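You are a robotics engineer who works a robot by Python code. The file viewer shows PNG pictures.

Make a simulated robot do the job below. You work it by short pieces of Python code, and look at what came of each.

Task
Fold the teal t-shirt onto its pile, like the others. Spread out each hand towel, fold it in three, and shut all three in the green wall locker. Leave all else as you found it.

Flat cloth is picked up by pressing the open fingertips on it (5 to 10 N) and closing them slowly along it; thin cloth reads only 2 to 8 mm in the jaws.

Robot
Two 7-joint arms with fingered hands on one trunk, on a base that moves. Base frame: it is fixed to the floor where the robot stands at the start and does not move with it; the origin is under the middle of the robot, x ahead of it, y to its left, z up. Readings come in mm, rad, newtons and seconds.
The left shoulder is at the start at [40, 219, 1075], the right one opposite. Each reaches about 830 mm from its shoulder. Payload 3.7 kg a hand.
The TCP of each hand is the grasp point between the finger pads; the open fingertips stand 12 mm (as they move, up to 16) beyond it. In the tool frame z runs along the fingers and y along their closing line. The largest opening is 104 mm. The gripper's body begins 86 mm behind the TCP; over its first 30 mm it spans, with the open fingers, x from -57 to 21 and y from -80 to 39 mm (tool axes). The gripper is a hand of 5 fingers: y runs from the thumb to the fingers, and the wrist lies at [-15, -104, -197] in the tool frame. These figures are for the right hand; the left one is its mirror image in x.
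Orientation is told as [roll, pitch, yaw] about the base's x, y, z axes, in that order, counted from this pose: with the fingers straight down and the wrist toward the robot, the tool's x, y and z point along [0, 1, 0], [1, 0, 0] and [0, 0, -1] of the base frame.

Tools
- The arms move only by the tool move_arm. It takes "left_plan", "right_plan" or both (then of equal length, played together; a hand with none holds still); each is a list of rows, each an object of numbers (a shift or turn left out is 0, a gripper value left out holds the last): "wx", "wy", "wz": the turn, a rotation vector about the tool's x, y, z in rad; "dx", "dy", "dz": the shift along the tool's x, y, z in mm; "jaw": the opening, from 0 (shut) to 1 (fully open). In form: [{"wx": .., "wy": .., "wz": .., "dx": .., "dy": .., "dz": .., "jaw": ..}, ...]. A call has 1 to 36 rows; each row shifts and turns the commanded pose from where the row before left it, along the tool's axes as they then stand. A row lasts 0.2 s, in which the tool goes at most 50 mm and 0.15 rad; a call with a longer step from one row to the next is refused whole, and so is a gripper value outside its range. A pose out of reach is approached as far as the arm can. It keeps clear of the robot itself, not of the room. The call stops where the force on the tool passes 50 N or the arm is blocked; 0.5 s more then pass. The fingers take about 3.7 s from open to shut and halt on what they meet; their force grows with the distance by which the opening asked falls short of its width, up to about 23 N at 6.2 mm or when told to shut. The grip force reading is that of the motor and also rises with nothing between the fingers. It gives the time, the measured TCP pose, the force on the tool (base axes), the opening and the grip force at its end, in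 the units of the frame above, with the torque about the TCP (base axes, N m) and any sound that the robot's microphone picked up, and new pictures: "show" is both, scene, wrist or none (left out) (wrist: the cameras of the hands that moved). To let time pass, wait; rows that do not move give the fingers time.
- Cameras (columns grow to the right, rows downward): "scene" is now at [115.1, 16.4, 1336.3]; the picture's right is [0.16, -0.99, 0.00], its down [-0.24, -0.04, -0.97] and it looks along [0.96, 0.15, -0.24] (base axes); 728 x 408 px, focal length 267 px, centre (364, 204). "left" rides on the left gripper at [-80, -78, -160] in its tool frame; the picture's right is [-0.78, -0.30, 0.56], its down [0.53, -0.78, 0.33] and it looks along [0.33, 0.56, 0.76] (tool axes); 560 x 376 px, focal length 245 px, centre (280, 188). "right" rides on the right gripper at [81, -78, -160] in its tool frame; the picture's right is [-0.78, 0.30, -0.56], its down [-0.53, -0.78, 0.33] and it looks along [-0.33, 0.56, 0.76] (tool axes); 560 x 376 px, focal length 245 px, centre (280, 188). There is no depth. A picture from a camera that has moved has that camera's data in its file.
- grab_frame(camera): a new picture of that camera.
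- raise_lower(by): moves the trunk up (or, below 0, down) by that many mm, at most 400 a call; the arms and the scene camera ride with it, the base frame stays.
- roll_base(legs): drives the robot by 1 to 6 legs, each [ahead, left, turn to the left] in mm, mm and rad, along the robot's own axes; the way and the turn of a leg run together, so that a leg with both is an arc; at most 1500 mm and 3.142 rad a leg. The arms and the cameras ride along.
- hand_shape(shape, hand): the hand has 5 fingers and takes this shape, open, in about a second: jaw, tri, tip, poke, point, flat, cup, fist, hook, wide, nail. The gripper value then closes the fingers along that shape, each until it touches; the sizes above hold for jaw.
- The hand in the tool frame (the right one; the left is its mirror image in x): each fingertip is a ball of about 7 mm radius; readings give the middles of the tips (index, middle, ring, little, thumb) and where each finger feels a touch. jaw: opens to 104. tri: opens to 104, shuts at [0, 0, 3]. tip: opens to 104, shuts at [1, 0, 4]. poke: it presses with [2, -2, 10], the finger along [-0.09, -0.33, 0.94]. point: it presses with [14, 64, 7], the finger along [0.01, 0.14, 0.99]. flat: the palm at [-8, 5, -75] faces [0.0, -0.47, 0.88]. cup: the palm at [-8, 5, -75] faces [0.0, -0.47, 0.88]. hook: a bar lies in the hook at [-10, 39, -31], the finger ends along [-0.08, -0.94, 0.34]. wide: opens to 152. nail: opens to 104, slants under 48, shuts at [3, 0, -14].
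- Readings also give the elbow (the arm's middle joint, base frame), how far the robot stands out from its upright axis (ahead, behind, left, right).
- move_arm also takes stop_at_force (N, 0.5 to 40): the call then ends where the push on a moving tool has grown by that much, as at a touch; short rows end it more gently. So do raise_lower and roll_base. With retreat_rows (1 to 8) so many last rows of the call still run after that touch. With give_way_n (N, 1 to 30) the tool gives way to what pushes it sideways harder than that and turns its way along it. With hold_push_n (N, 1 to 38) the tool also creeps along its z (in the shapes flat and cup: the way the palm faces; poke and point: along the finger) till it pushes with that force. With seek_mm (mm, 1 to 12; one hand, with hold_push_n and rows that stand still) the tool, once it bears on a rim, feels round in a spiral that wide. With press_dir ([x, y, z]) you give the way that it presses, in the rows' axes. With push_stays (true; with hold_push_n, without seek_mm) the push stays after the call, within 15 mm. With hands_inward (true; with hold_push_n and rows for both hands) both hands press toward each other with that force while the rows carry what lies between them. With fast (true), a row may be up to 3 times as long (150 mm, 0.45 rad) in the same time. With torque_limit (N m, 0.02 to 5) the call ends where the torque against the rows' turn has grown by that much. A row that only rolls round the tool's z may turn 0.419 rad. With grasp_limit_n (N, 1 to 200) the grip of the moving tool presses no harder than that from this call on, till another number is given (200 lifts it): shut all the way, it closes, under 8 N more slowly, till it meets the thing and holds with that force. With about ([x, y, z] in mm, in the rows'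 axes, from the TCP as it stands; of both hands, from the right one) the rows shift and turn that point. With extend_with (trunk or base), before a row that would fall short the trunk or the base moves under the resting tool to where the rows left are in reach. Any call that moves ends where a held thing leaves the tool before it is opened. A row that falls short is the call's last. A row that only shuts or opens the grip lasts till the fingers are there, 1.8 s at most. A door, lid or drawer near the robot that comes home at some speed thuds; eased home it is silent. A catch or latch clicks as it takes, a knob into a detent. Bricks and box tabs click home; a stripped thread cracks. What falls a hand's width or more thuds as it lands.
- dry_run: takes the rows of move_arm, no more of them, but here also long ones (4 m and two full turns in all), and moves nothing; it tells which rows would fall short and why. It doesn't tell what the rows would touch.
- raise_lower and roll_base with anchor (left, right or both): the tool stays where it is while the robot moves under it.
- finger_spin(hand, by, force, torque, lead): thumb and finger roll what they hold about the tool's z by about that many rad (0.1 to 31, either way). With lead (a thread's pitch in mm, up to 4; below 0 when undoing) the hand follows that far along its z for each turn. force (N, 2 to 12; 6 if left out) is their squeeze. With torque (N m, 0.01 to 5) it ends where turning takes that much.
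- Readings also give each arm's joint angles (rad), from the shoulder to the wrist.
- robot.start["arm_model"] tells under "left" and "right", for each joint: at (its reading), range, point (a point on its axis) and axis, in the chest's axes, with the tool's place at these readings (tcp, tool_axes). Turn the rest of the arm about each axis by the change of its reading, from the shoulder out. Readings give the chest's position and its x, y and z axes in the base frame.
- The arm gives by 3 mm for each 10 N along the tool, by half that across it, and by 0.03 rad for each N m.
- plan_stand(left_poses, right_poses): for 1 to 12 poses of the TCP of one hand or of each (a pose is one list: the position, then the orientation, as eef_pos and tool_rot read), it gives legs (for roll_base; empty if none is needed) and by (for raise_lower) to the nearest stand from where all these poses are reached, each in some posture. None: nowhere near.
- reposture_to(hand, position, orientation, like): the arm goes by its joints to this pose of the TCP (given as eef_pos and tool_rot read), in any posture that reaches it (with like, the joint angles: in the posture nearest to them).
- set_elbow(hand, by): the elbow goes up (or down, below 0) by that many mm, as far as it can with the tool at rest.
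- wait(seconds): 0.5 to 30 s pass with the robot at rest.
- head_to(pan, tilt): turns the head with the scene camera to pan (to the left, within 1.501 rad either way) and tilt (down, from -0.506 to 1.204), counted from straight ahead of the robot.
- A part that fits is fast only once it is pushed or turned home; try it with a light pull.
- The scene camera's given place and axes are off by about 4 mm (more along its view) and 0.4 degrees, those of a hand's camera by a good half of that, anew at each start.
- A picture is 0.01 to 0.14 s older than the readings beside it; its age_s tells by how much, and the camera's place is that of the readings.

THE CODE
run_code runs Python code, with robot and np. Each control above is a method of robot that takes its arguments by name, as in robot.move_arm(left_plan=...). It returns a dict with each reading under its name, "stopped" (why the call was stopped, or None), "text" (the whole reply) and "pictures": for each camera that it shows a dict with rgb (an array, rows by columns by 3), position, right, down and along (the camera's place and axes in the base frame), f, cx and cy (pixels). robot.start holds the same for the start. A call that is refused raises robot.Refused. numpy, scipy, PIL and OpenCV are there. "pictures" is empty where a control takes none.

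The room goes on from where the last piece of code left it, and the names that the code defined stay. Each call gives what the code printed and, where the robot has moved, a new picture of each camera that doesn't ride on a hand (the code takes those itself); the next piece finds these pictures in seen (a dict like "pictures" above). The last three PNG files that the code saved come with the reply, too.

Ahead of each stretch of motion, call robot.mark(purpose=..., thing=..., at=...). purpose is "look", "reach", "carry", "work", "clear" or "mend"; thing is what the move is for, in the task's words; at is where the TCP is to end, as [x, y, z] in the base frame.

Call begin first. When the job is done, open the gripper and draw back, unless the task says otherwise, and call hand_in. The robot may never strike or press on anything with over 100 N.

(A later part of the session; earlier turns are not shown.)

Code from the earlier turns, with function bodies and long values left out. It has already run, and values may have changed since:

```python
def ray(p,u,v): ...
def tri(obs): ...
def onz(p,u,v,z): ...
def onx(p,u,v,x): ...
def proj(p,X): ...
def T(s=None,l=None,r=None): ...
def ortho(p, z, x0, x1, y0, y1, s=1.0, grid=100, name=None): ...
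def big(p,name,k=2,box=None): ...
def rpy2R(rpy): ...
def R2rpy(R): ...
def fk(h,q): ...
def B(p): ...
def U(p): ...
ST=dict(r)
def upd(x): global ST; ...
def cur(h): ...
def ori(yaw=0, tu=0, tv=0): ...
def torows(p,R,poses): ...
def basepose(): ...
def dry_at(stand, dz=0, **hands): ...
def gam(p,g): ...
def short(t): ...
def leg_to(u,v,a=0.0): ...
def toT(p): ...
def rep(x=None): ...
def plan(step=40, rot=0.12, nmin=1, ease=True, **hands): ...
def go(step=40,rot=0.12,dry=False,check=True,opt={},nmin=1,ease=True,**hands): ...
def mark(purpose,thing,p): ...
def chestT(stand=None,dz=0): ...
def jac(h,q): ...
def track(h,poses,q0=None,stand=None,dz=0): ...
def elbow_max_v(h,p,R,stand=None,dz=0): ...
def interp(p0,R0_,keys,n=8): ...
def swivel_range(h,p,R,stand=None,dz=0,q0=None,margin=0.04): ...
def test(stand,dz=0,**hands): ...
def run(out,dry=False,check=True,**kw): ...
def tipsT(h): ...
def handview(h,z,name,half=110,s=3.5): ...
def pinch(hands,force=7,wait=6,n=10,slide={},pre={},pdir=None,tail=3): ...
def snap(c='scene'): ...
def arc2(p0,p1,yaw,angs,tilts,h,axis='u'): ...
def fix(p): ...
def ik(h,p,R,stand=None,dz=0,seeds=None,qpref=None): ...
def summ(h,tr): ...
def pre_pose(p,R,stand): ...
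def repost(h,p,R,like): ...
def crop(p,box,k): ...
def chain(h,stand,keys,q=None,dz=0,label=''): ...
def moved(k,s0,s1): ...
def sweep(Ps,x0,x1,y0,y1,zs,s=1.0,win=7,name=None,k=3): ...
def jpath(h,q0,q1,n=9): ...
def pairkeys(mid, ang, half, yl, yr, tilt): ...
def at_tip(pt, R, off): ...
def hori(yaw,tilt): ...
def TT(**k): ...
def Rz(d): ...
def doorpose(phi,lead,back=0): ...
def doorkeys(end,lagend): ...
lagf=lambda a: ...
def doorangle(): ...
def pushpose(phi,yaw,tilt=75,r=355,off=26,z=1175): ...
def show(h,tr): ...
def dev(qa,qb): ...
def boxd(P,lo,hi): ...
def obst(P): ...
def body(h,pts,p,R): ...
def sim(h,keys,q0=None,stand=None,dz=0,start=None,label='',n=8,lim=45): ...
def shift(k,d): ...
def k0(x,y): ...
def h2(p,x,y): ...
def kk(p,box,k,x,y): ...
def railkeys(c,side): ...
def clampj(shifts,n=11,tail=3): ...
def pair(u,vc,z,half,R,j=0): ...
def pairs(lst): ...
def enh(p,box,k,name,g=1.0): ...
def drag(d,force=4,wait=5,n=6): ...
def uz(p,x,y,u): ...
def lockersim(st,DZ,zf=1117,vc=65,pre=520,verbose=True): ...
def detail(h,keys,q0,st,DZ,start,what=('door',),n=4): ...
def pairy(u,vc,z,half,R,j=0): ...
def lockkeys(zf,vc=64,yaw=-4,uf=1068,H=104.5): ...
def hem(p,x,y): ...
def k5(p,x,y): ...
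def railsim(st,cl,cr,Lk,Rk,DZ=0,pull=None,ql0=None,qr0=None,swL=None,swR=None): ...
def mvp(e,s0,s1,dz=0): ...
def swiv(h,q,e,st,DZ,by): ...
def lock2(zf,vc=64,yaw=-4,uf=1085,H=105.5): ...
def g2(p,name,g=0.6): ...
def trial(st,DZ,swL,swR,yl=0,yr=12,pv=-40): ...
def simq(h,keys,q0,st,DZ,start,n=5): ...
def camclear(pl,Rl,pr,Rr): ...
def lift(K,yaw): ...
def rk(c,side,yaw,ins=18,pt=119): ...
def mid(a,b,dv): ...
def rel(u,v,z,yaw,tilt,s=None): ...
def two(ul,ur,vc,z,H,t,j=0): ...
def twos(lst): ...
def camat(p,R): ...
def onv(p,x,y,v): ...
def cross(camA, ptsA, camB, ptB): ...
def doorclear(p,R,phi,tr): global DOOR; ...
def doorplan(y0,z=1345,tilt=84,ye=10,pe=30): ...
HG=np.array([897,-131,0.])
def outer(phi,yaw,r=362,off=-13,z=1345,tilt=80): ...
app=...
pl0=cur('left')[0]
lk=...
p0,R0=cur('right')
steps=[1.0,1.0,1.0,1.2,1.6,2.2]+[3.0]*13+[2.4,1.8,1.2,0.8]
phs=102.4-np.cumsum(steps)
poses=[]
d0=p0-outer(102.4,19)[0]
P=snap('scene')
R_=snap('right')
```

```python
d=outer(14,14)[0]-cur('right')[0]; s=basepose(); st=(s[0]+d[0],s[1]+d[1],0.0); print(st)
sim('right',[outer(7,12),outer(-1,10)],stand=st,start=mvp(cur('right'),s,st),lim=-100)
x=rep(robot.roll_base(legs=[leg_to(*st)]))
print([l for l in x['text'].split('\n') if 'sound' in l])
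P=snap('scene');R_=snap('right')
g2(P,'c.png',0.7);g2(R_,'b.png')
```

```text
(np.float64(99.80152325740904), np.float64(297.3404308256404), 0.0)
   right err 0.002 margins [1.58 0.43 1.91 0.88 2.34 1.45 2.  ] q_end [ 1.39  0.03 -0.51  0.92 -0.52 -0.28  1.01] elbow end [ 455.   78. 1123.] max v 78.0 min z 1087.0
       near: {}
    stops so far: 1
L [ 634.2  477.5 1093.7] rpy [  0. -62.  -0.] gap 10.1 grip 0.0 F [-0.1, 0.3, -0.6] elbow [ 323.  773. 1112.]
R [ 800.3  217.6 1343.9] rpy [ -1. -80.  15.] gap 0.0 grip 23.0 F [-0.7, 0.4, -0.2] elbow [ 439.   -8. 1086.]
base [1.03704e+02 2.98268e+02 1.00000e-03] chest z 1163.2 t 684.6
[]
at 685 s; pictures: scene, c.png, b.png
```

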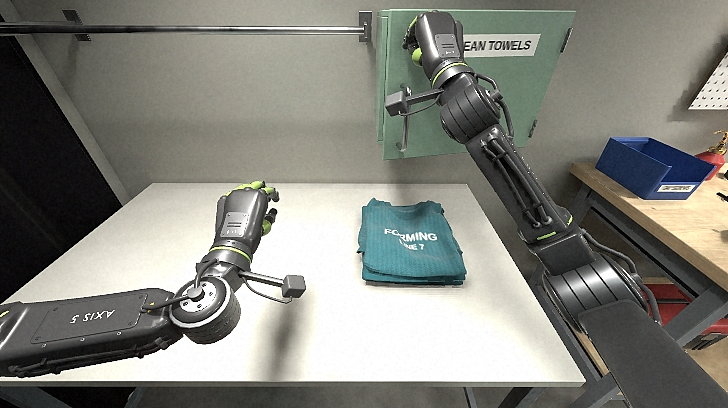

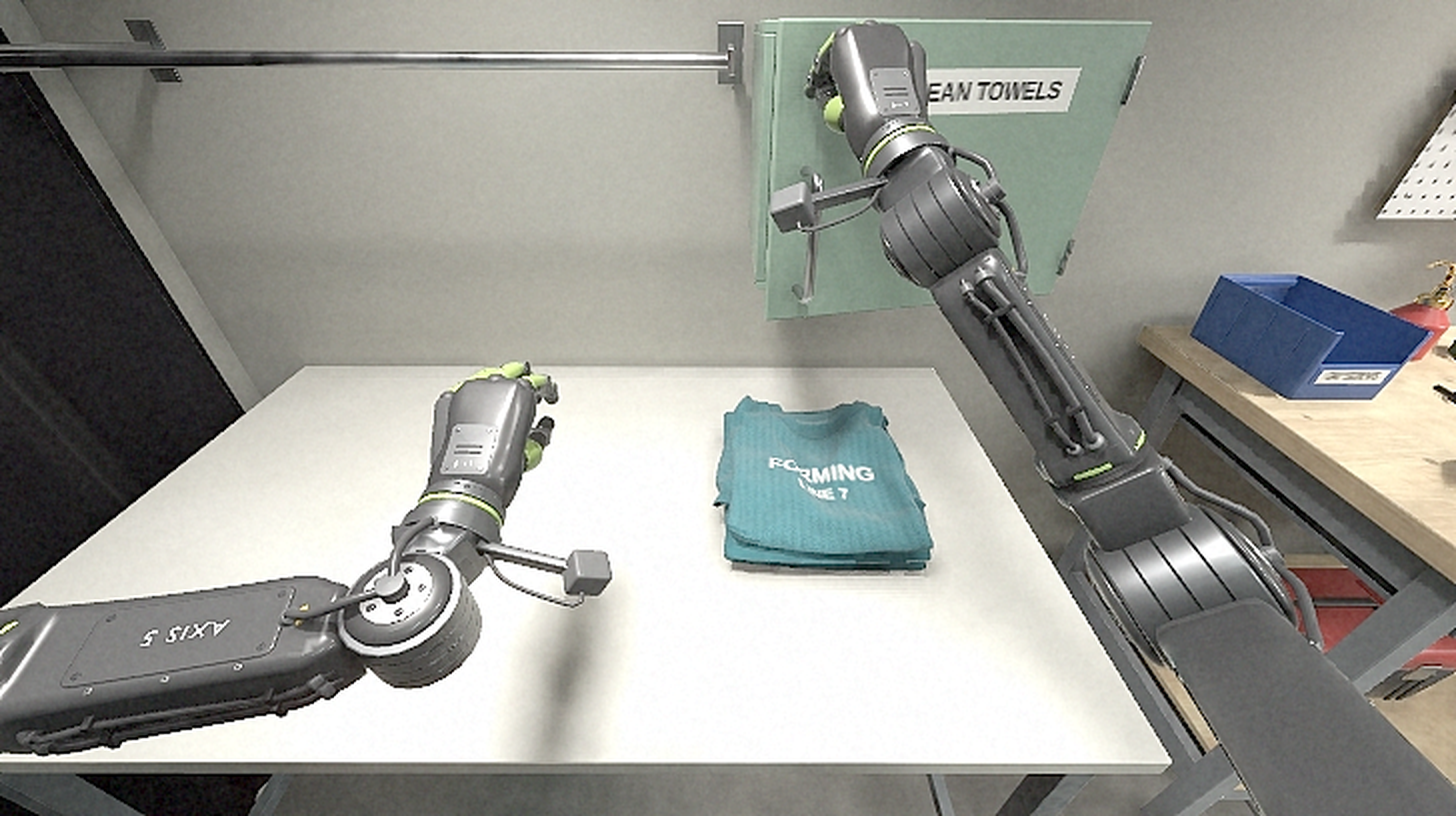

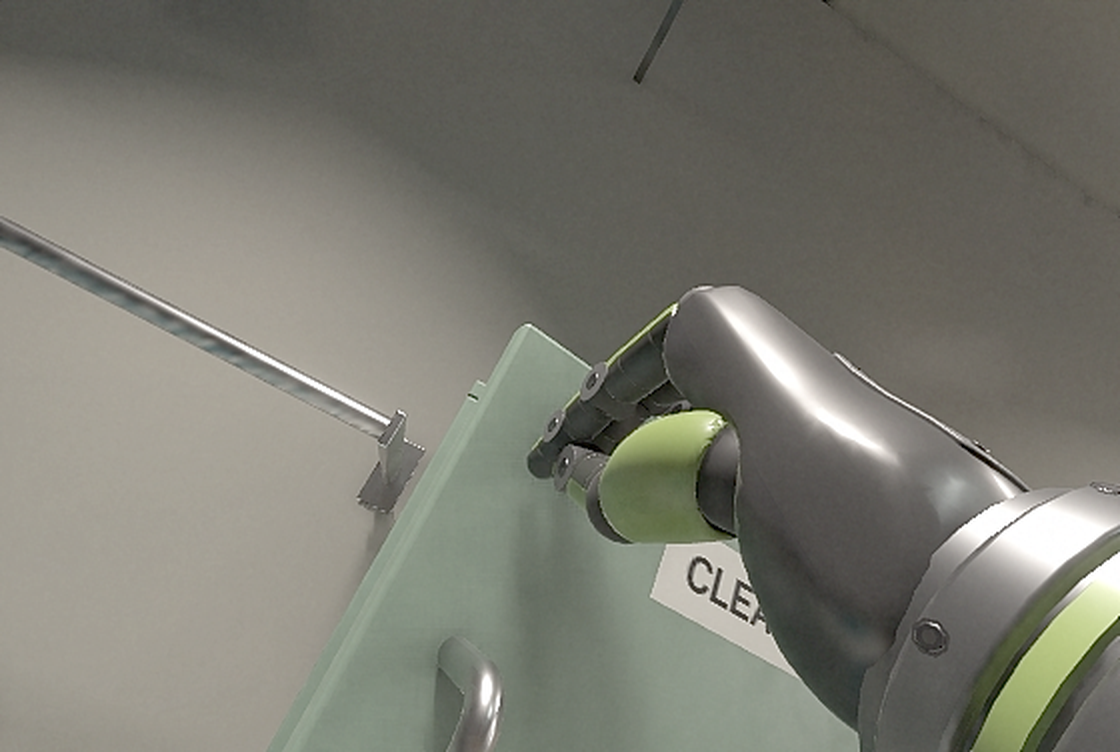

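```python
x=go(step=5,ease=False,right=[outer(7,13),outer(0,11),outer(-2,11)],opt=dict(stop_at_force=5))
print([l for l in x['text'].split('\n') if 'sound' in l or 'click' in l or 'thud' in l])
P=snap('scene');R_=snap('right')
g2(P,'c.png',0.7);g2(R_,'b.png')
```

```text
STOPPED: stopped in row 18 (right hand): the force on the tool changed by as much as was asked; the commanded pose now lies on the row's line, as far along as the tool got
    right joints allow a turn about the tool's z of: [1.745, -1.571] / heard: click / stops so far: 1 / stopped in row 18 (right hand): the force on the tool changed by as much as was asked; the commanded pose now lies on the row's line, as far along as the tool got
L [ 633.8  477.4 1093.9] rpy [  0. -62.  -0.] gap 10.1 grip 0.1 F [-0.4, 0.7, -0.7] elbow [ 323.  773. 1112.]
R [ 877.4  231.6 1345.5] rpy [ -1. -80.  12.] gap 0.0 grip 22.9 F [-1.1, 0.3, -0.2] elbow [ 457.   58. 1113.]
base [1.03704e+02 2.98268e+02 1.00000e-03] chest z 1163.2 t 688.7
['heard: click']
at 689 s; pictures: scene, c.png, b.png
```

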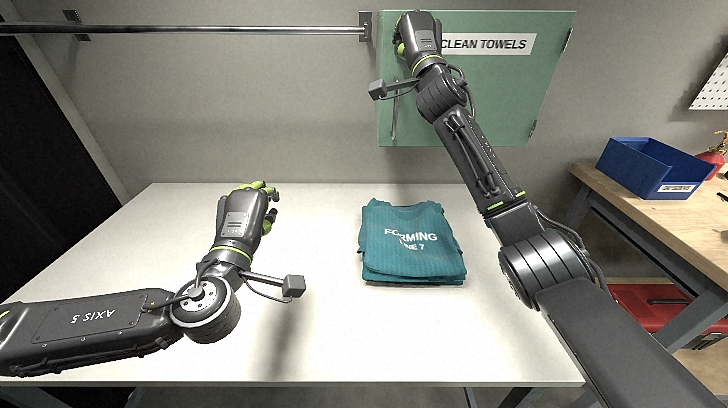

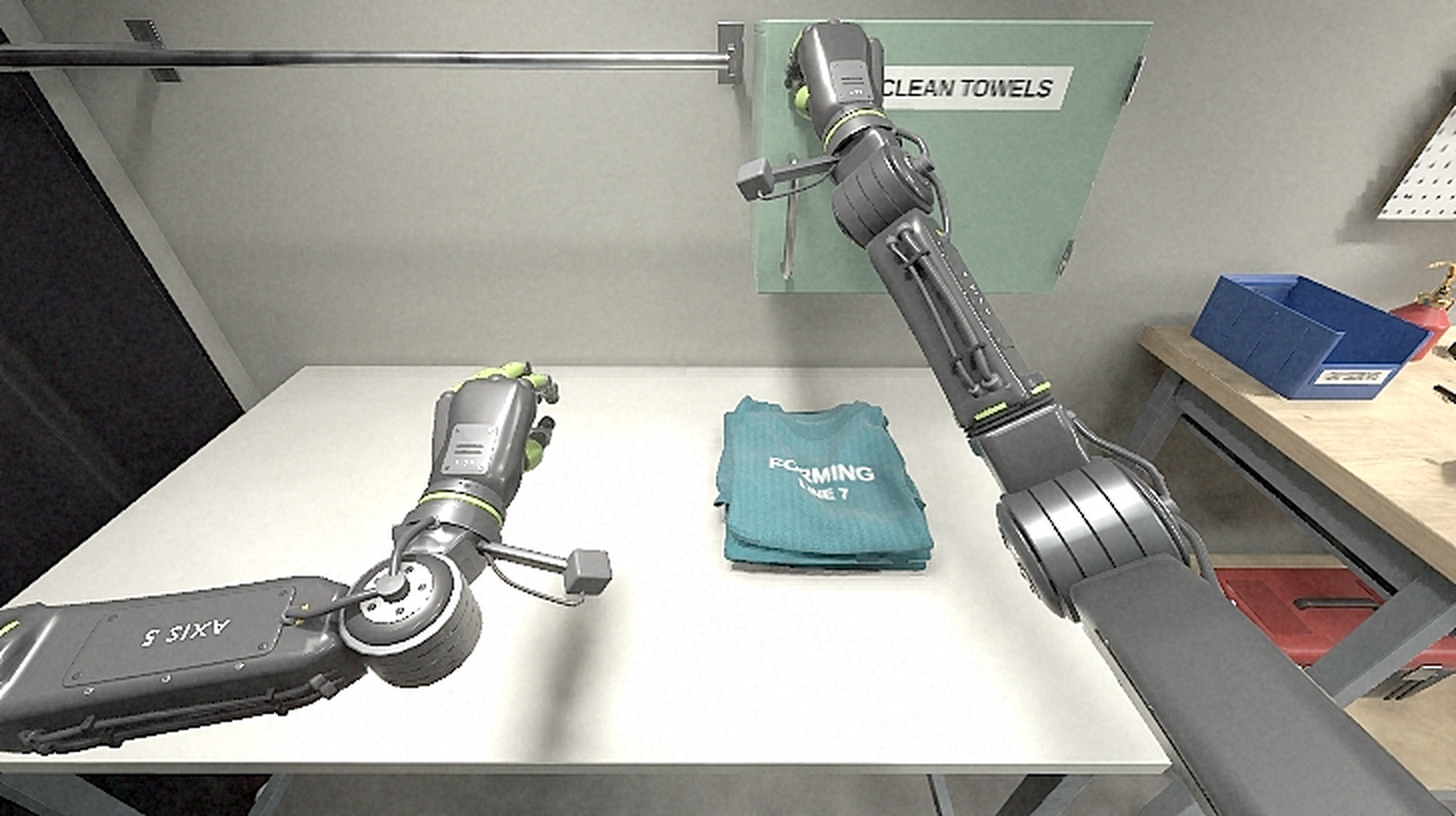

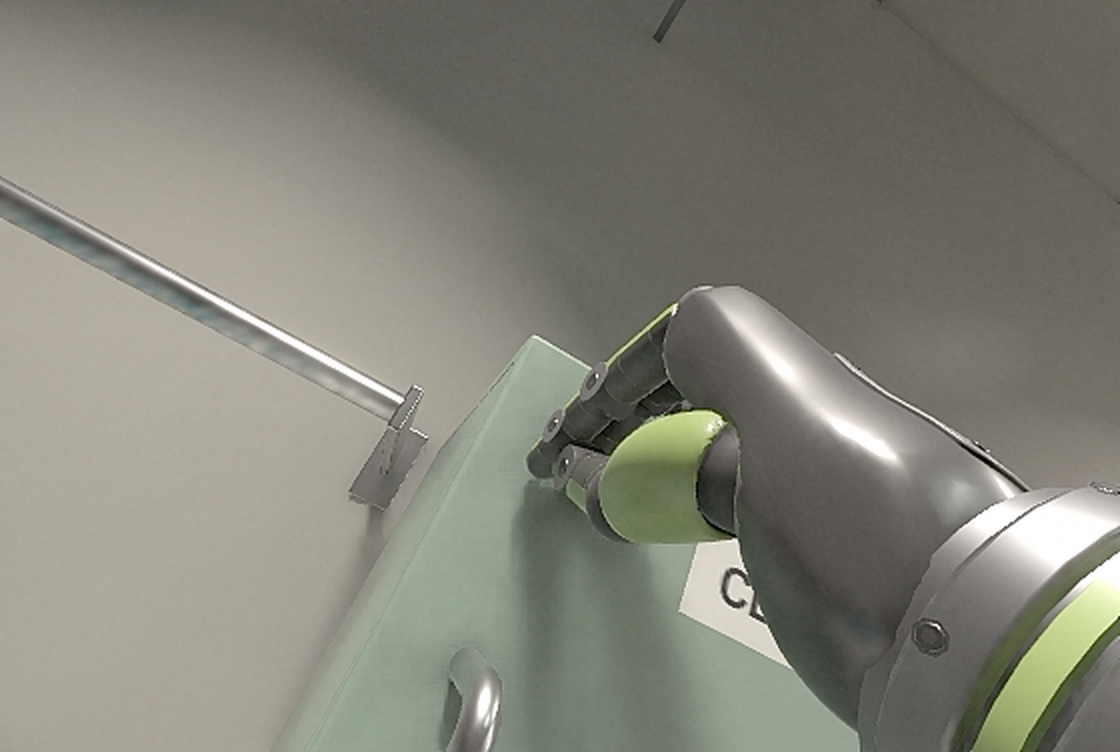

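```python
import inspect
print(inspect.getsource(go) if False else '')
print(cur('right')[0], cur('left')[0])
keysR=[(np.array([800,205,1325.]),hori(9,78),0.3),(np.array([680,140,1220.]),hori(4,70),0.8)]
print(sim('right',keysR))
```

```text
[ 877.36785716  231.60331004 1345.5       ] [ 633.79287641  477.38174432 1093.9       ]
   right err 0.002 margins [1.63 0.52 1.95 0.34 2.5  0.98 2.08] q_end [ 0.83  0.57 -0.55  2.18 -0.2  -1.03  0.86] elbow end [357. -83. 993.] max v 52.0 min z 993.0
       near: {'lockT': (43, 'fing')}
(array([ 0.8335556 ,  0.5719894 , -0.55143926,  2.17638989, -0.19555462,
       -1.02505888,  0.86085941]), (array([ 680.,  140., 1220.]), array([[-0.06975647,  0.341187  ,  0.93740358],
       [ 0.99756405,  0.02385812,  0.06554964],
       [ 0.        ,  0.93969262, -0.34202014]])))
at 689 s; pictures: none, as the robot has not moved
```

```python
mark('clear','green wall locker door',np.array([680,140,1220.]))
pl,Rl=cur('left')[0],cur('left')[1]
r=go(step=26,right=keysR,left=[(pl,Rl,0.4),(pl,Rl,0.8)])
print(r['text'] if isinstance(r,dict) else r)
```

```text
left joints allow a turn about the tool's z of: [1.571, -1.92] / right joints allow a turn about the tool's z of: [1.745, -5.236] / stops so far: 1
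L [ 632.8  475.1 1094.6] rpy [  0. -62.  -0.] gap 83.8 grip 0.0 F [0.0, 0.6, -0.8] elbow [ 325.  772. 1111.]
R [ 680.4  139.6 1218.6] rpy [  1. -70.   3.] gap 84.2 grip 0.0 F [0.4, 0.1, 0.1] elbow [357. -81. 990.]
base [1.03704e+02 2.98268e+02 1.00000e-03] chest z 1162.7 t 692.1
time_s: 692.1
left_eef_pos: [614.8, 498.2, 1094.6]
left_tool_rot: [0.004, -1.084, 0.031]
left_ft_force: [0.0, 0.6, -0.8]
left_wrist_torque: [0.02, -0.13, -0.04]
left_finger_gap: 83.8
left_grip_force: 0.0
left_shape: jaw
left_fingertips: [[-5.9, 48.5, 3.6], [11.3, 47.7, 4.2], [27.9, 48.7, -0.4], [43.2, 50.0, -15.0], [-0.1, -50.7, 2.7]]
left_joint angles: [1.288, 0.997, -1.532, 2.344, -0.422, -1.353, 1.642]
left_elbow: [296.0, 783.1, 1111.0]
right_eef_pos: [674.8, 164.7, 1218.6]
right_tool_rot: [0.014, -1.221, 0.091]
right_ft_force: [0.4, 0.1, 0.1]
right_wrist_torque: [0.02, -0.01, 0.01]
right_finger_gap: 84.2
right_grip_force: 0.0
right_shape: jaw
right_fingertips: [[6.1, 48.0, 3.6], [-10.9, 47.8, 3.7], [-28.6, 49.1, 0.5], [-43.5, 48.7, -15.1], [-1.5, -50.0, 2.1]]
right_joint angles: [0.829, 0.557, -0.545, 2.18, -0.204, -1.031, 0.853]
right_elbow: [359.9, -68.0, 989.9]
left joints allow a turn about the tool's z of: [1.571, -1.92]
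right joints allow a turn about the tool's z of: [1.745, -5.236]
trunk travel left (down, up): [-401.0, 71.0]
robot x, y, heading: [92.6, 301.9, 0.038]
stands out: [610.0, 340.0, 540.0, 450.0]
chest position: [93.9, 300.8, 1162.7]
chest axes: [[0.9993, 0.0377, -0.0019], [-0.0377, 0.9993, -0.0003], [0.0019, 0.0004, 1.0]]
head pan, tilt: [0.002, 0.618]
stops so far: 1
at 692 s; pictures: scene
```

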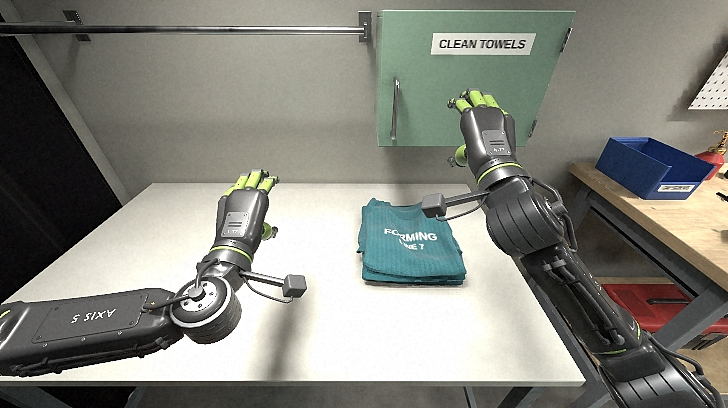

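```python
from PIL import Image
pr=robot.grab_frame(camera='right')['pictures']['right']
plf=robot.grab_frame(camera='left')['pictures']['left']
ps=robot.grab_frame(camera='scene')['pictures']['scene']
Image.fromarray(pr['rgb']).resize((1120,752),Image.LANCZOS).save('fin_r.png')
Image.fromarray(plf['rgb']).resize((1120,752),Image.LANCZOS).save('fin_l.png')
Image.fromarray(ps['rgb'][0:310,320:620]).resize((900,930),Image.LANCZOS).save('fin_s.png')
```

```text
at 692 s; pictures: fin_r.png, fin_l.png, fin_s.png
```

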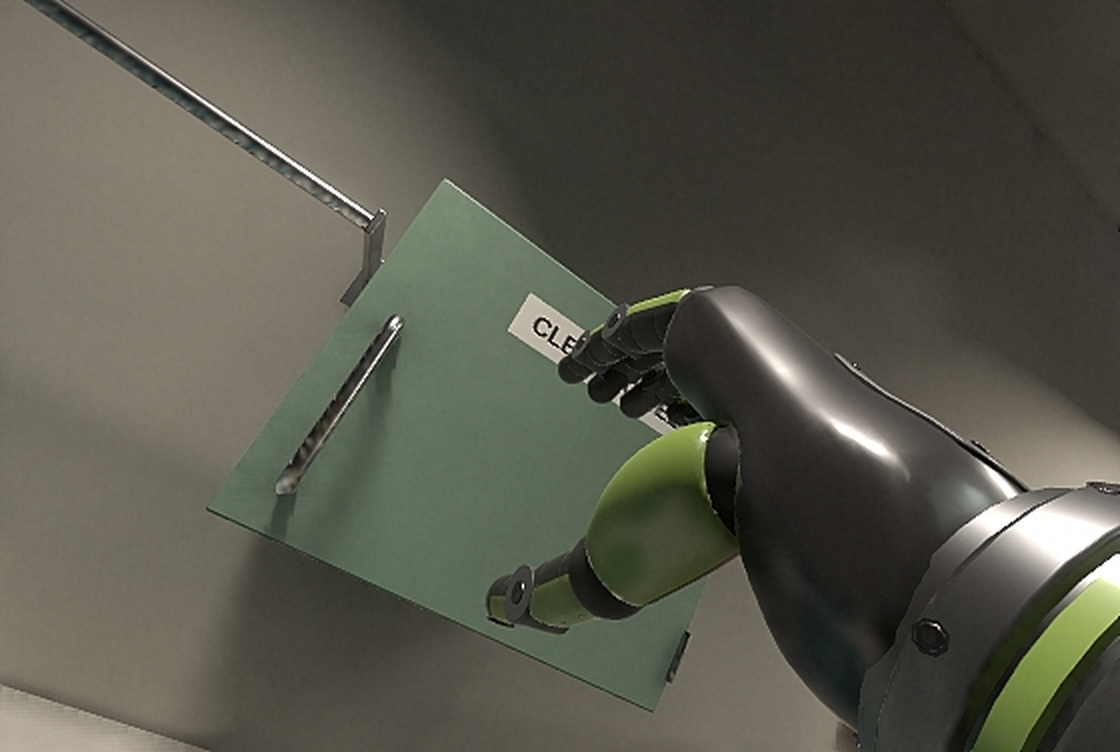

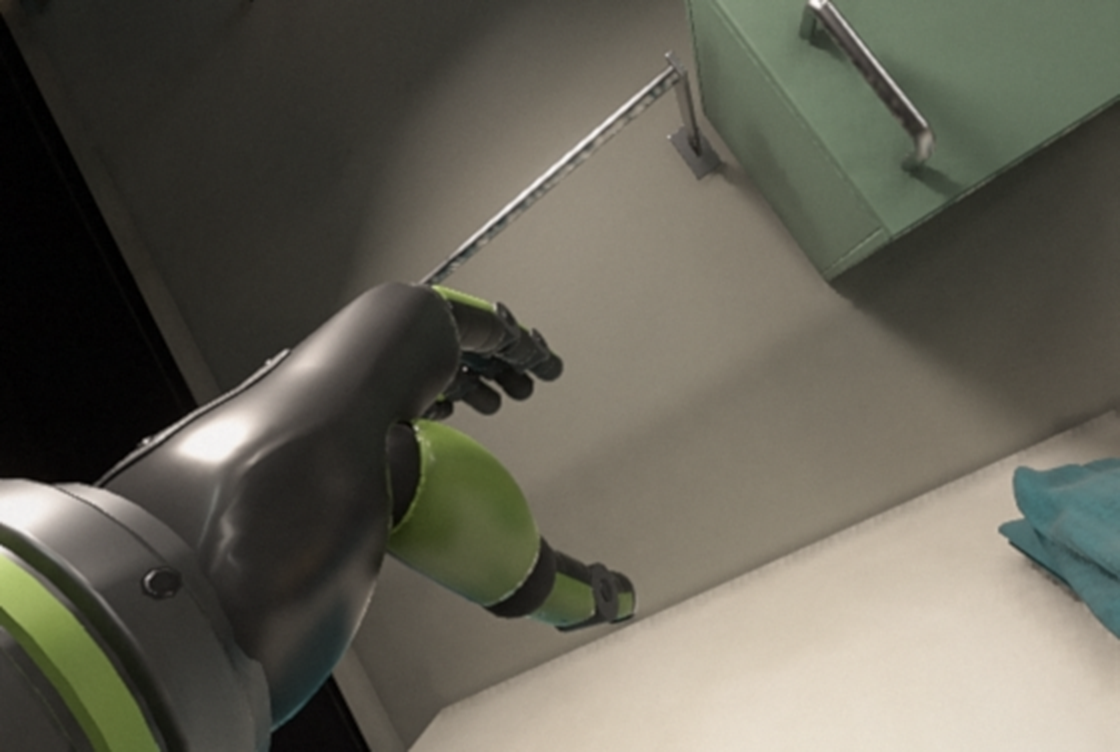

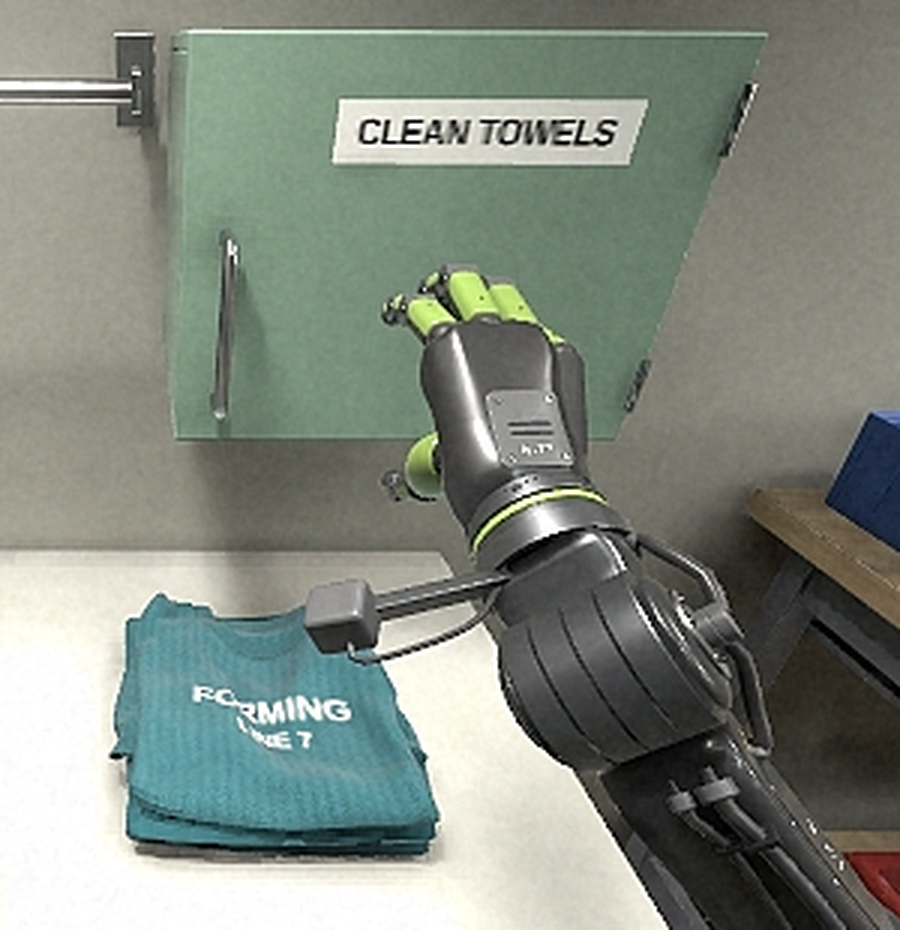

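Request:
hand_in()

```text
Handed in.
```

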